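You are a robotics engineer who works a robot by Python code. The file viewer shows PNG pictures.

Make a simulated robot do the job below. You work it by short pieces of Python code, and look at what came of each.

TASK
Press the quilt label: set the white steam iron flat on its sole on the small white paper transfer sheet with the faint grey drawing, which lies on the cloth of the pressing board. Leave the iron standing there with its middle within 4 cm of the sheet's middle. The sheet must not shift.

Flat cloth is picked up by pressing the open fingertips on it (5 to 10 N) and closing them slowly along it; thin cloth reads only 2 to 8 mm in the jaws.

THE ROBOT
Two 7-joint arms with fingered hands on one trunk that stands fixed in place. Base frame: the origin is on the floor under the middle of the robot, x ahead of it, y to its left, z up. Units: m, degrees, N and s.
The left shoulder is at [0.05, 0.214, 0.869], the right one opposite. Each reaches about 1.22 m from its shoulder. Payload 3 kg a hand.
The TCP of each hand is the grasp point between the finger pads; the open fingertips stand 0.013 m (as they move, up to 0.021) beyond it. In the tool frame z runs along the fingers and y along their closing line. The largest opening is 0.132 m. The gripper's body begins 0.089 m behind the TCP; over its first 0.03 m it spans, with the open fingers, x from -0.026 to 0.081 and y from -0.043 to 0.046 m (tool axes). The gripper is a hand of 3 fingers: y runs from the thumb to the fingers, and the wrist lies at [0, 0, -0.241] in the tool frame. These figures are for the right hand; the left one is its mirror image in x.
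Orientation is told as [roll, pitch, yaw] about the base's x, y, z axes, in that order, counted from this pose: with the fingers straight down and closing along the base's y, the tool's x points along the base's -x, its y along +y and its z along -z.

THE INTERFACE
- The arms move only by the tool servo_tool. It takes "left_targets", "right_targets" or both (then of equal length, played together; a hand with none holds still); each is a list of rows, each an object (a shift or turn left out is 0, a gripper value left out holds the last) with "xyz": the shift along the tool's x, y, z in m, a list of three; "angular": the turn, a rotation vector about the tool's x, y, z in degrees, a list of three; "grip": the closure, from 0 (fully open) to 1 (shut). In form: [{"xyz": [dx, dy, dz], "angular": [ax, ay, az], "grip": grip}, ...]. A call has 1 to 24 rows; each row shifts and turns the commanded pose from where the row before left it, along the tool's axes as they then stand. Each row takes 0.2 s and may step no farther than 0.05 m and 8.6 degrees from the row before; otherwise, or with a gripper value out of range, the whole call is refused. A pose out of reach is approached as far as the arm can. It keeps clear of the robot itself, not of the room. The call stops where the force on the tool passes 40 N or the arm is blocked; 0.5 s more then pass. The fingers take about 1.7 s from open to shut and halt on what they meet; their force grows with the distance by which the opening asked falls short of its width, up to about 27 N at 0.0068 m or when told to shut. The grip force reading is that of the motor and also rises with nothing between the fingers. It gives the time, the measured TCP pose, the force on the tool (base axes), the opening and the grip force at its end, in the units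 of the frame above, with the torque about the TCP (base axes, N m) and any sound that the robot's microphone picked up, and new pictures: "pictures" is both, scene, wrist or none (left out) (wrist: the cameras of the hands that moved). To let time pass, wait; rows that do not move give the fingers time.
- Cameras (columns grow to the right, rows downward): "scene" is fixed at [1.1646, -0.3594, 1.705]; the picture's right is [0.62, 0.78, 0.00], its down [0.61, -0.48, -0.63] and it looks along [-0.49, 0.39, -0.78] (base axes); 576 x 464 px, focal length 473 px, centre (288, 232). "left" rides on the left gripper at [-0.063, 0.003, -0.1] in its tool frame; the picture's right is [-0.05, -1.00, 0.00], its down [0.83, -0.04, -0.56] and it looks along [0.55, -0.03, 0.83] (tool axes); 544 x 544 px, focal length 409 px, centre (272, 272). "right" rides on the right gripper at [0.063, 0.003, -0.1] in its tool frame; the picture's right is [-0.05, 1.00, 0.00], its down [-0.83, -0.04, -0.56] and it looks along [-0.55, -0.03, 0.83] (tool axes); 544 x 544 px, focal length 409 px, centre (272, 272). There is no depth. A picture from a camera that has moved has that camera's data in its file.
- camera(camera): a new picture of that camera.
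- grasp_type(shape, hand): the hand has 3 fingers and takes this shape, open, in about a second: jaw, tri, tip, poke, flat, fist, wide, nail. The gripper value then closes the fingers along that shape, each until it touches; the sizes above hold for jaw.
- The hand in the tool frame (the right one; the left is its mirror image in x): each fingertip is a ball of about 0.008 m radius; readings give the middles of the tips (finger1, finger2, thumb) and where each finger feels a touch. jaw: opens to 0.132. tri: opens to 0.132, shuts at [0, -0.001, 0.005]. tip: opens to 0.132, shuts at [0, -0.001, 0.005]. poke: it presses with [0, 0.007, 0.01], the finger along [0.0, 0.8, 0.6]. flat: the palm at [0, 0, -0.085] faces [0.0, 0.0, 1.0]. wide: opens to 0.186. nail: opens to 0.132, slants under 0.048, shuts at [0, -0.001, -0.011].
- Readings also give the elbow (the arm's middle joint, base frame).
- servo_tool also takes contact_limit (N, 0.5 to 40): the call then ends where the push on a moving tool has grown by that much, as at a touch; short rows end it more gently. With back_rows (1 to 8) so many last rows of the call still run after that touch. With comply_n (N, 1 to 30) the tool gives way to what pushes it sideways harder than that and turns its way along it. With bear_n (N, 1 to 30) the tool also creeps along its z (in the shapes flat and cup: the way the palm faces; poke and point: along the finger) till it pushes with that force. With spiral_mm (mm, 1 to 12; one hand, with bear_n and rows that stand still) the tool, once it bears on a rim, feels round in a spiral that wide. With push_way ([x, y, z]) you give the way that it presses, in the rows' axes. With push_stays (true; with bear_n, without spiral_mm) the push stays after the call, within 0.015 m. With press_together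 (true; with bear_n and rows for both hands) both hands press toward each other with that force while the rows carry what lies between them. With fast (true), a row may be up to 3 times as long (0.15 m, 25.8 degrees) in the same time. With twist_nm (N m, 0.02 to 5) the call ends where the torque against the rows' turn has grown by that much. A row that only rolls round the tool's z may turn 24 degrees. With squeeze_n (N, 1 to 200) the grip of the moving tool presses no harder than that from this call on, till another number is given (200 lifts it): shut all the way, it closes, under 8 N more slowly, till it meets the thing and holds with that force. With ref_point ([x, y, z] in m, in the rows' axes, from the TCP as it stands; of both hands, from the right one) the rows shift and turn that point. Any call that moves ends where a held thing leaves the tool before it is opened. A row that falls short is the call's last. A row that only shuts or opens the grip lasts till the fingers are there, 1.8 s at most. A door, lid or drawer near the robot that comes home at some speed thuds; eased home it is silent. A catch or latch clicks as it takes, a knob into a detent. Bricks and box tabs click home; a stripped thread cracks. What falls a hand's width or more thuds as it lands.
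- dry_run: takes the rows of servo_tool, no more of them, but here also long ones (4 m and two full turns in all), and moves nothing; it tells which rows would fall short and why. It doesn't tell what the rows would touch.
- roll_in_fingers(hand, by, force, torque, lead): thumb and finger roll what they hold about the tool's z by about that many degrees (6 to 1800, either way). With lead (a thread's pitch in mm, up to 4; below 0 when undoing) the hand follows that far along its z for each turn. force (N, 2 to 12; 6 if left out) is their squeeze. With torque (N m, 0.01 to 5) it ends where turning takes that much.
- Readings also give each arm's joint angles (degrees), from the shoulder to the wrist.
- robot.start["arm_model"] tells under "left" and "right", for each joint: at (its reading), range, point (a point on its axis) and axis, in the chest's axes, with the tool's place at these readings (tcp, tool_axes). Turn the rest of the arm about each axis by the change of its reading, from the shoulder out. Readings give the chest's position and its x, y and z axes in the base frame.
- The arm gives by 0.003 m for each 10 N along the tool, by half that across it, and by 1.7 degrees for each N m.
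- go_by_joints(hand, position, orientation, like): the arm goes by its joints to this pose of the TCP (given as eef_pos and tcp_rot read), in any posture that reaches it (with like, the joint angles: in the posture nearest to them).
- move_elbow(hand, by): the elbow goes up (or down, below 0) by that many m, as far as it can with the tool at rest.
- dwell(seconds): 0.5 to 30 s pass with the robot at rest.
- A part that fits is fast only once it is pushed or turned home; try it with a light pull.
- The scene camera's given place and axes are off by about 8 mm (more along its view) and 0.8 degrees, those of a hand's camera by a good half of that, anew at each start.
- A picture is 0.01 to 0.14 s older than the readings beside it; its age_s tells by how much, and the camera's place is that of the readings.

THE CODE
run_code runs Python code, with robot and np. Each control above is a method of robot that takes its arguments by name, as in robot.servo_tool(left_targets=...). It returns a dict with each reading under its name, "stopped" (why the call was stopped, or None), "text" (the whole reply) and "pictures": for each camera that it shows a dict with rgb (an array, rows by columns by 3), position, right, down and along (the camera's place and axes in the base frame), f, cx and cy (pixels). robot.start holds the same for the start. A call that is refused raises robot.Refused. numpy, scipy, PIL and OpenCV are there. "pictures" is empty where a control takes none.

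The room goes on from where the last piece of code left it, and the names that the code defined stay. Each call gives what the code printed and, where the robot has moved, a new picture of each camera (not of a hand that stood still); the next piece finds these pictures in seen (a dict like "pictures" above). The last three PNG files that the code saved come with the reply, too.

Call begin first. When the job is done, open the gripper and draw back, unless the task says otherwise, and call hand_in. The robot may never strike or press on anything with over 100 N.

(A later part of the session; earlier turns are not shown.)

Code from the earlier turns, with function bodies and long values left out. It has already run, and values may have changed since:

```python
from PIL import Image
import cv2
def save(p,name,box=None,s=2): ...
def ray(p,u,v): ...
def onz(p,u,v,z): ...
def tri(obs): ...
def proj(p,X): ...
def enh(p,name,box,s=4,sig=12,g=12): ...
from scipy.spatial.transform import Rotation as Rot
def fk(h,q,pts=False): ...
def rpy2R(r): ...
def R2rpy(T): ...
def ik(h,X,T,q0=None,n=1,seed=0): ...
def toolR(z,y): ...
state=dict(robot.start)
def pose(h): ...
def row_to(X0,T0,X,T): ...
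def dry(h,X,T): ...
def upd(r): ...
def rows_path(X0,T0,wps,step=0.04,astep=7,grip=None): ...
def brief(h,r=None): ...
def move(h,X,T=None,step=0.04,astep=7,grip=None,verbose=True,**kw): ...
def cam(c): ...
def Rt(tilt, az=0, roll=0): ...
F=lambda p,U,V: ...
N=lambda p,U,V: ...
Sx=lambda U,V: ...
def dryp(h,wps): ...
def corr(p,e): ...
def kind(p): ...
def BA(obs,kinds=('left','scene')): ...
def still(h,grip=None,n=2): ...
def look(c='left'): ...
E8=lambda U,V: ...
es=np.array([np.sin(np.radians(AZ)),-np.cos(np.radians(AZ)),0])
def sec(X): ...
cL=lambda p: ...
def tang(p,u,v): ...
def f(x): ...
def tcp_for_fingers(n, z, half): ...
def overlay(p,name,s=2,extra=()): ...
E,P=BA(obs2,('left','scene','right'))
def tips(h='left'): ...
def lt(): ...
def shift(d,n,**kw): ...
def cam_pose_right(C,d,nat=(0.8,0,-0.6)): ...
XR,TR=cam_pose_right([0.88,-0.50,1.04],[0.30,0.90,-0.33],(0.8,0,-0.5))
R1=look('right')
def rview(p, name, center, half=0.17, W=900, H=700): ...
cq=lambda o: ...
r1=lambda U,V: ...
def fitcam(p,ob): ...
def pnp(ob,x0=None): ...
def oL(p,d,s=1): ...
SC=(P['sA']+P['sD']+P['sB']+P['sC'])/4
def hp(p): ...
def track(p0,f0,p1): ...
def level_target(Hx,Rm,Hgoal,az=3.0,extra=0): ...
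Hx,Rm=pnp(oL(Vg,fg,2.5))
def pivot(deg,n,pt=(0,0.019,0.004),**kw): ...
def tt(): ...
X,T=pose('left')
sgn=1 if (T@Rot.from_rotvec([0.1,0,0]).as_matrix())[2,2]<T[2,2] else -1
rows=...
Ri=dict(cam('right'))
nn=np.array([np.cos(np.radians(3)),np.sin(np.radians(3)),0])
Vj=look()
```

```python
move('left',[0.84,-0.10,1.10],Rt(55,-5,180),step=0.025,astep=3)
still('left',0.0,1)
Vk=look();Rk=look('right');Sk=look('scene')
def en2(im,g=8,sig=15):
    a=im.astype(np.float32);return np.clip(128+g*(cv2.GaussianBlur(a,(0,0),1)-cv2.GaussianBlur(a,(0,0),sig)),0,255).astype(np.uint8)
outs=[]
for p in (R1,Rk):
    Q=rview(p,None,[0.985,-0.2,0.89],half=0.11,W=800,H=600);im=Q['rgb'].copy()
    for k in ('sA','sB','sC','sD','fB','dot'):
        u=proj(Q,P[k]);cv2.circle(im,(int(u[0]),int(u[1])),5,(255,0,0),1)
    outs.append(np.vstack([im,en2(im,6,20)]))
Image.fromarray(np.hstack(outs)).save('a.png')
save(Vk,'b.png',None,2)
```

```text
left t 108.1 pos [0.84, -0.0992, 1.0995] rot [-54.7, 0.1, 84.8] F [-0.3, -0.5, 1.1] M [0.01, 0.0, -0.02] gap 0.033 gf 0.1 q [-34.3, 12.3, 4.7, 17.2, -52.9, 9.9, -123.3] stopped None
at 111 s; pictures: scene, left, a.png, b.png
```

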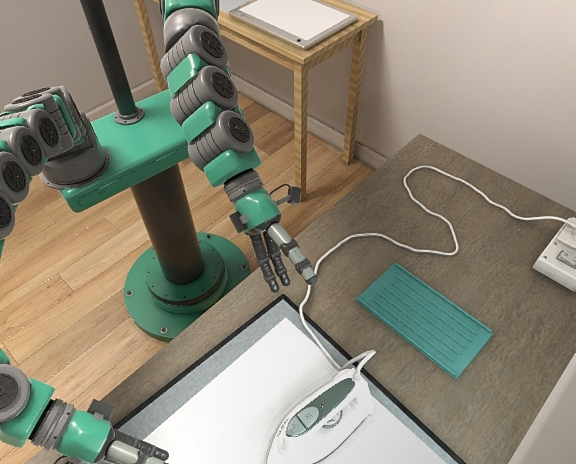

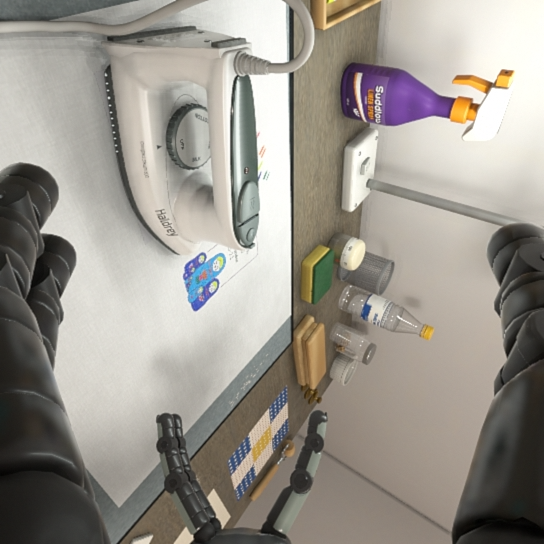

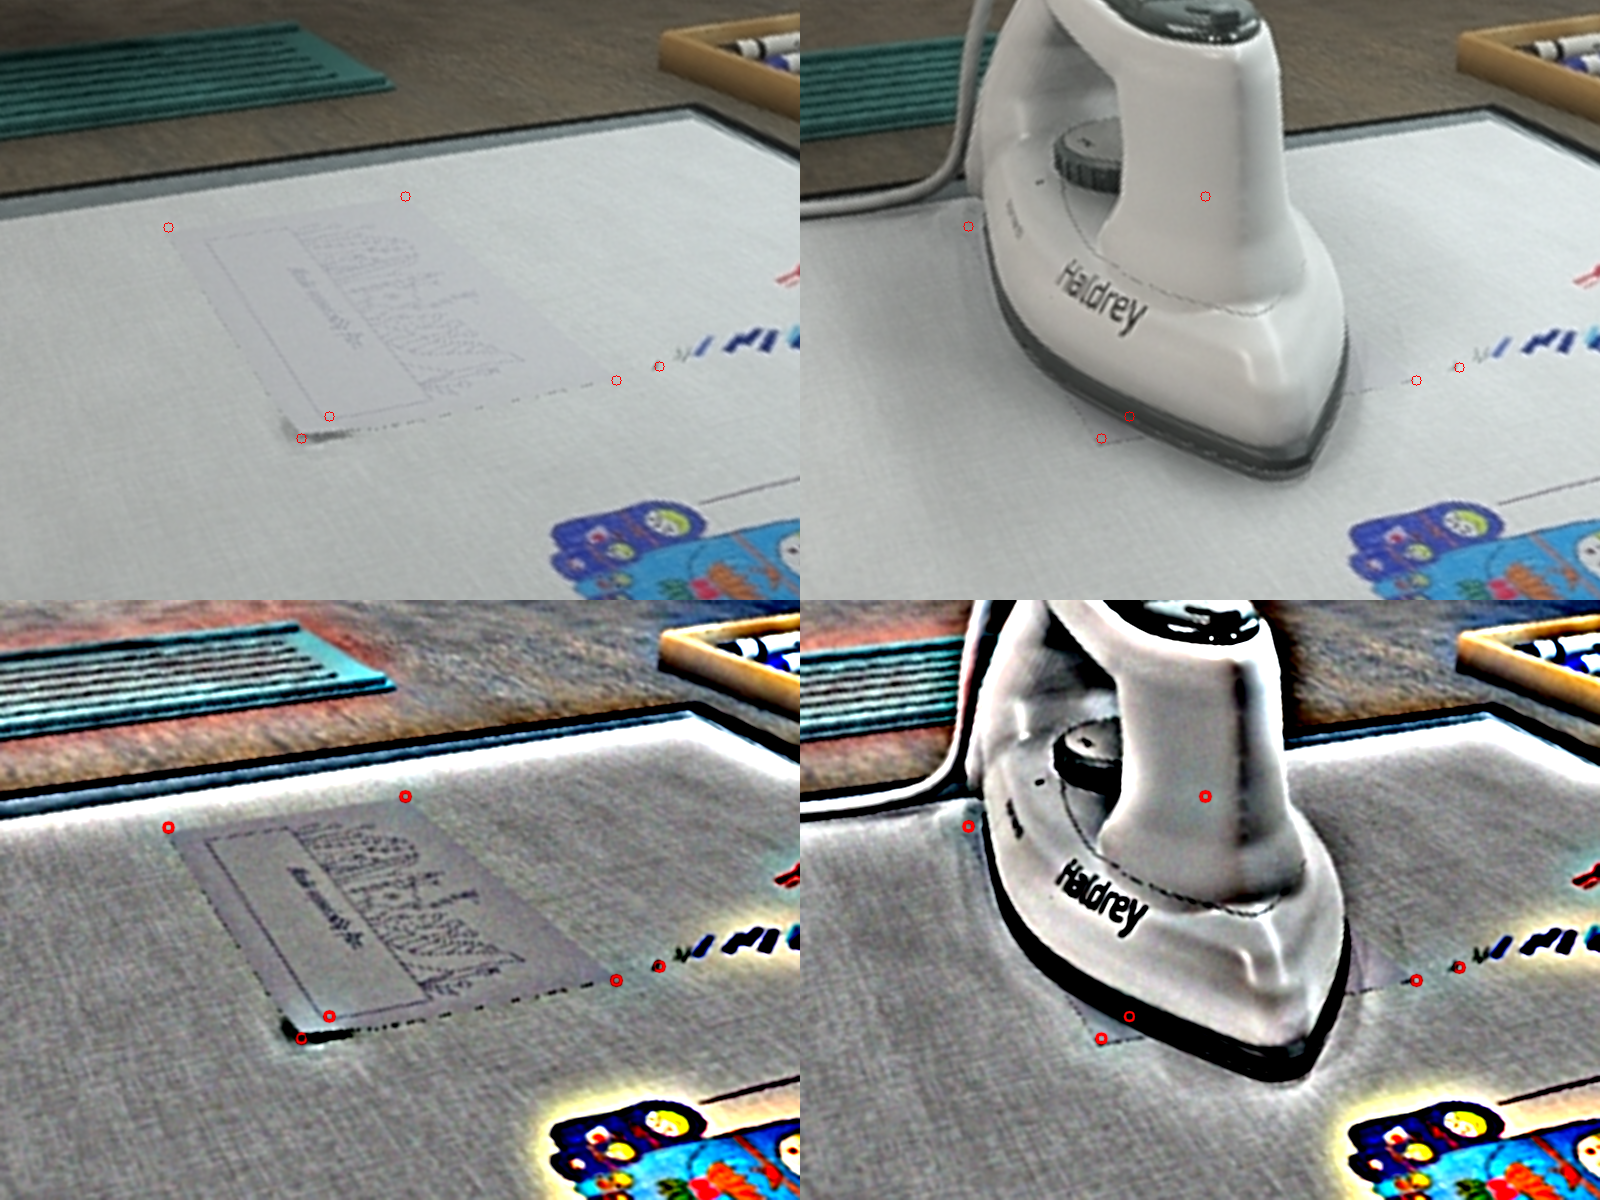

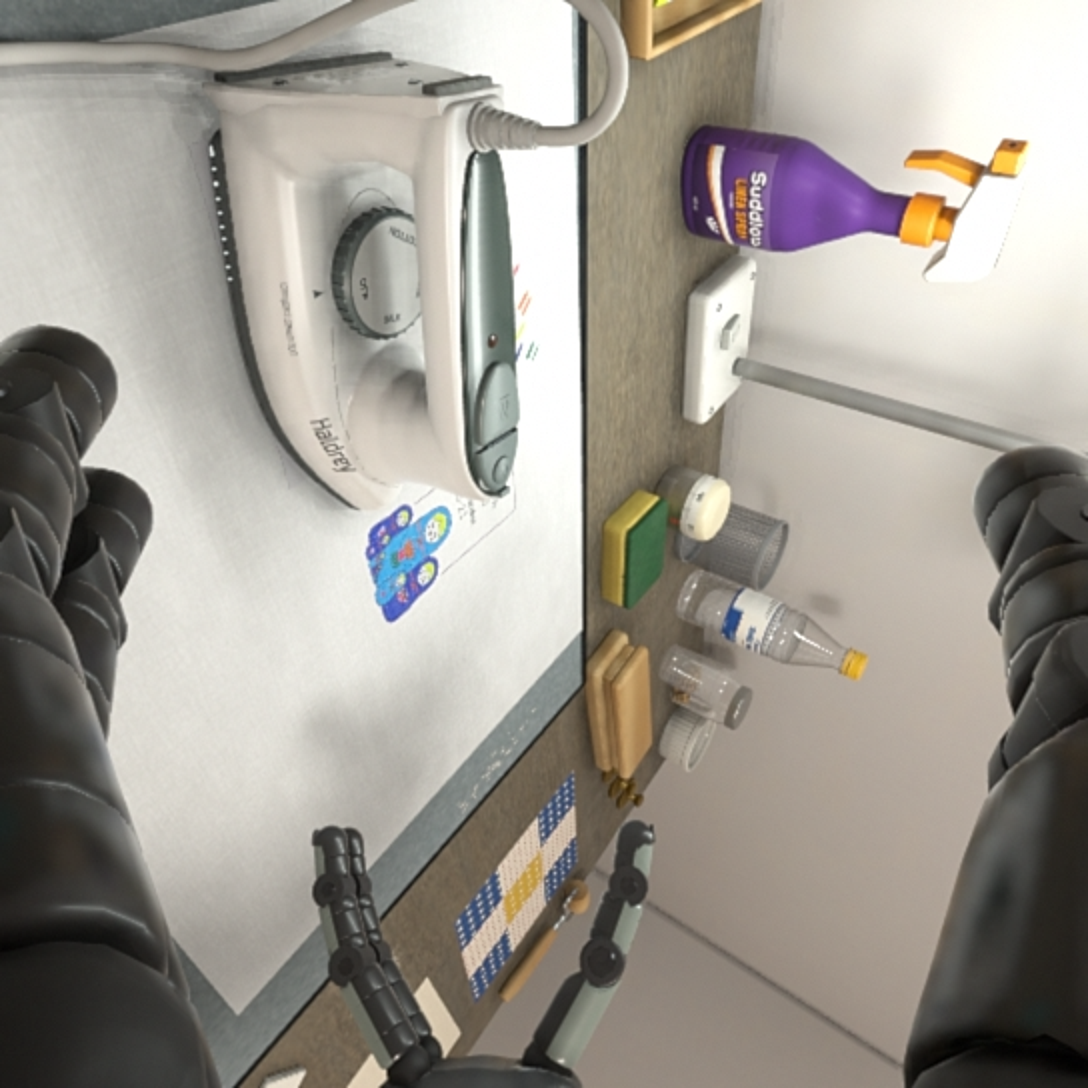

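```python
ob=oL(Vk,dict(led=(492,341),mark=(318,294),btn=(506,407),btn2=(500,468),tab=(501,494),cord=(478,126),c=(283,285),H=(319,423),y=(346,469)),2)
ob+=oL(Vj,dict(led=(621,369),mark=(324,282),btn=(622,485),btn2=(608,578),tab=(603,618),c=(266,262)),2)
Hx,Rm=pnp(ob,np.r_[0.985,-0.156,0.957,0,0,-0.1])
mid=Hx+Rm@es*0.020
print('iron middle',mid[:2],'sheet',SC[:2],'dist',np.linalg.norm((mid-SC)[:2]),'handle dist',np.linalg.norm((Hx-SC)[:2]))
WR=[(XR+[-0.06,-0.01,0.10],TR),([0.72,-0.42,1.14],Rt(35,0,90))]
print(dryp('right',WR))
for w in WR: move('right',*w)
WL=[([0.74,0.12,1.16],Rt(45,0,140))]
print(dryp('left',WL))
for w in WL: move('left',*w)
Sk=look('scene');save(Sk,'a.png',None,2)
```

```text
handle [ 0.9841 -0.1546  0.9586] az 0.8 nose up -0.1 far side up -0.1 [1.5 0.3 0.8 3.6 2.7 2.9 1.5 2.  0.8 1.8 4.2 2.  1.4 1.6 3.8]
iron middle [ 0.9843 -0.1746] sheet [ 0.9847 -0.1669] dist 0.007677775730880253 handle dist 0.012347548960126147
every row is in reach
right t 112.5 pos [0.8559, -0.4081, 1.1033] rot [-58.7, -10.1, 120.3] F [0.4, -0.3, 0.0] M [0.02, -0.02, -0.01] gap 0.1317 gf 0.2 q [13.8, 16.8, 12.7, 10.3, 42.8, 23.3, 109.0] stopped None
right t 115.2 pos [0.7242, -0.4176, 1.14] rot [0.1, 35.3, -179.6] F [0.0, 0.4, 0.0] M [-0.01, 0.04, 0.0] gap 0.1317 gf 0.0 q [22.0, 7.5, 0.5, 18.2, 15.2, 17.6, 61.2] stopped None
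every row is in reach
left t 117.1 pos [0.7405, 0.1209, 1.16] rot [-37.7, 27.1, 120.2] F [0.2, 0.3, -0.3] M [-0.01, 0.03, -0.01] gap 0.1313 gf 0.1 q [-25.4, 4.1, 12.1, 21.9, -50.6, 13.4, -101.7] stopped None
at 118 s; pictures: scene, right, left, a.png
```

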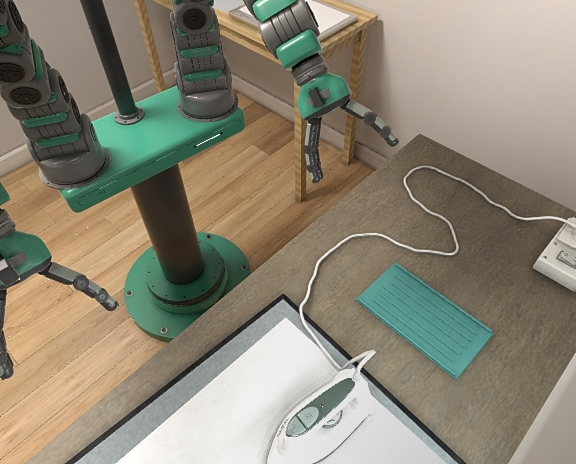

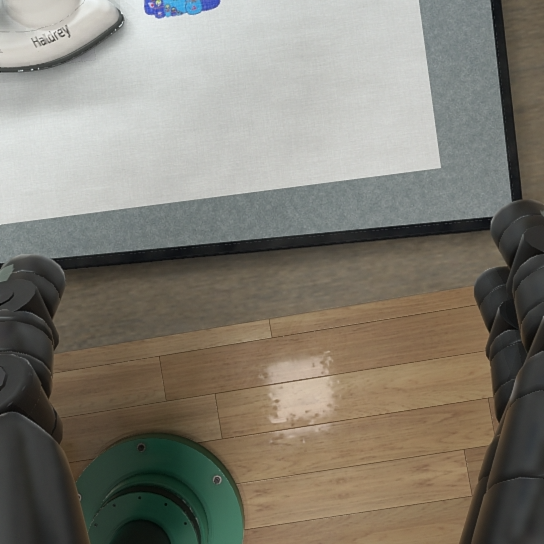

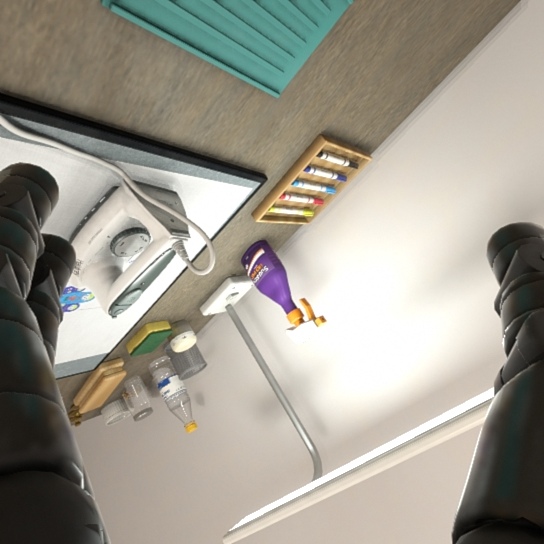

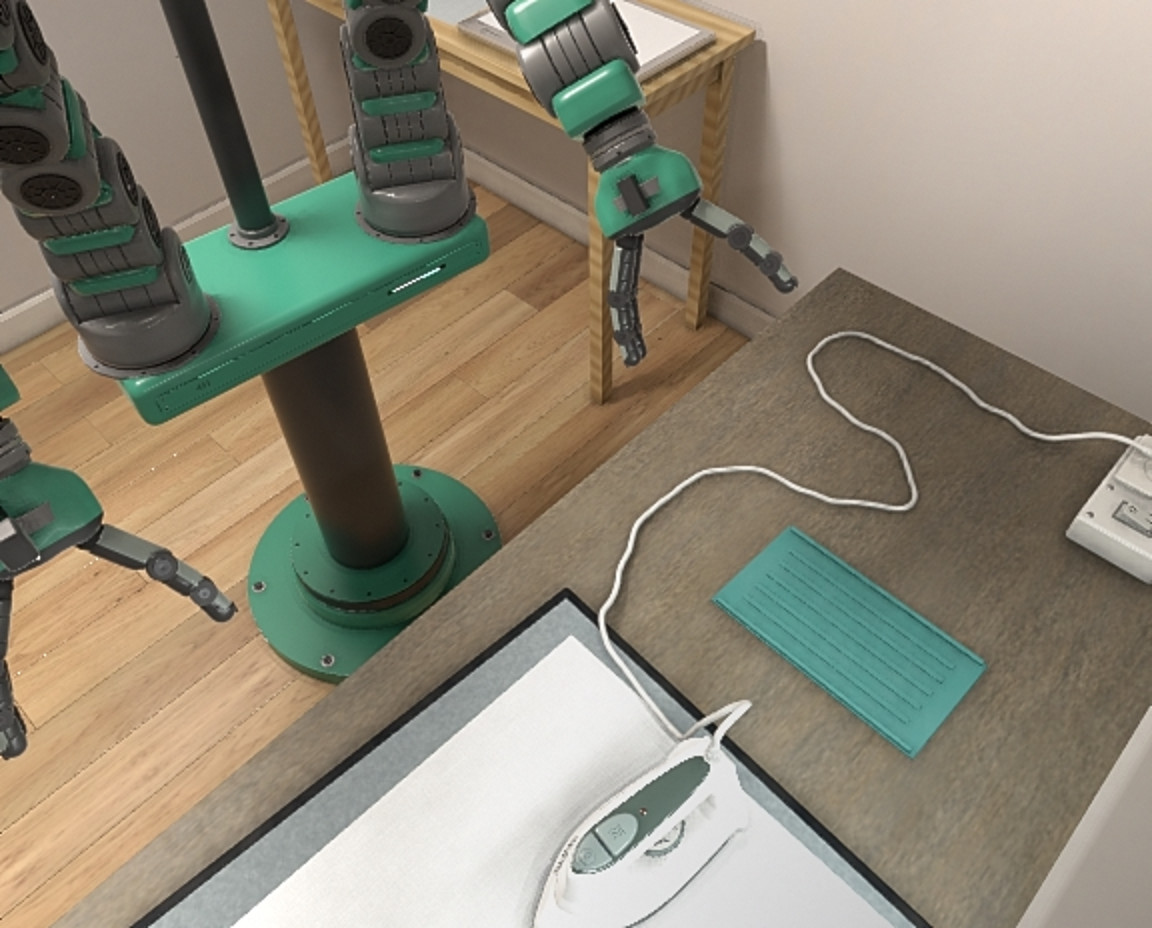

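Request:
hand_in()

```text
Handed in.
```

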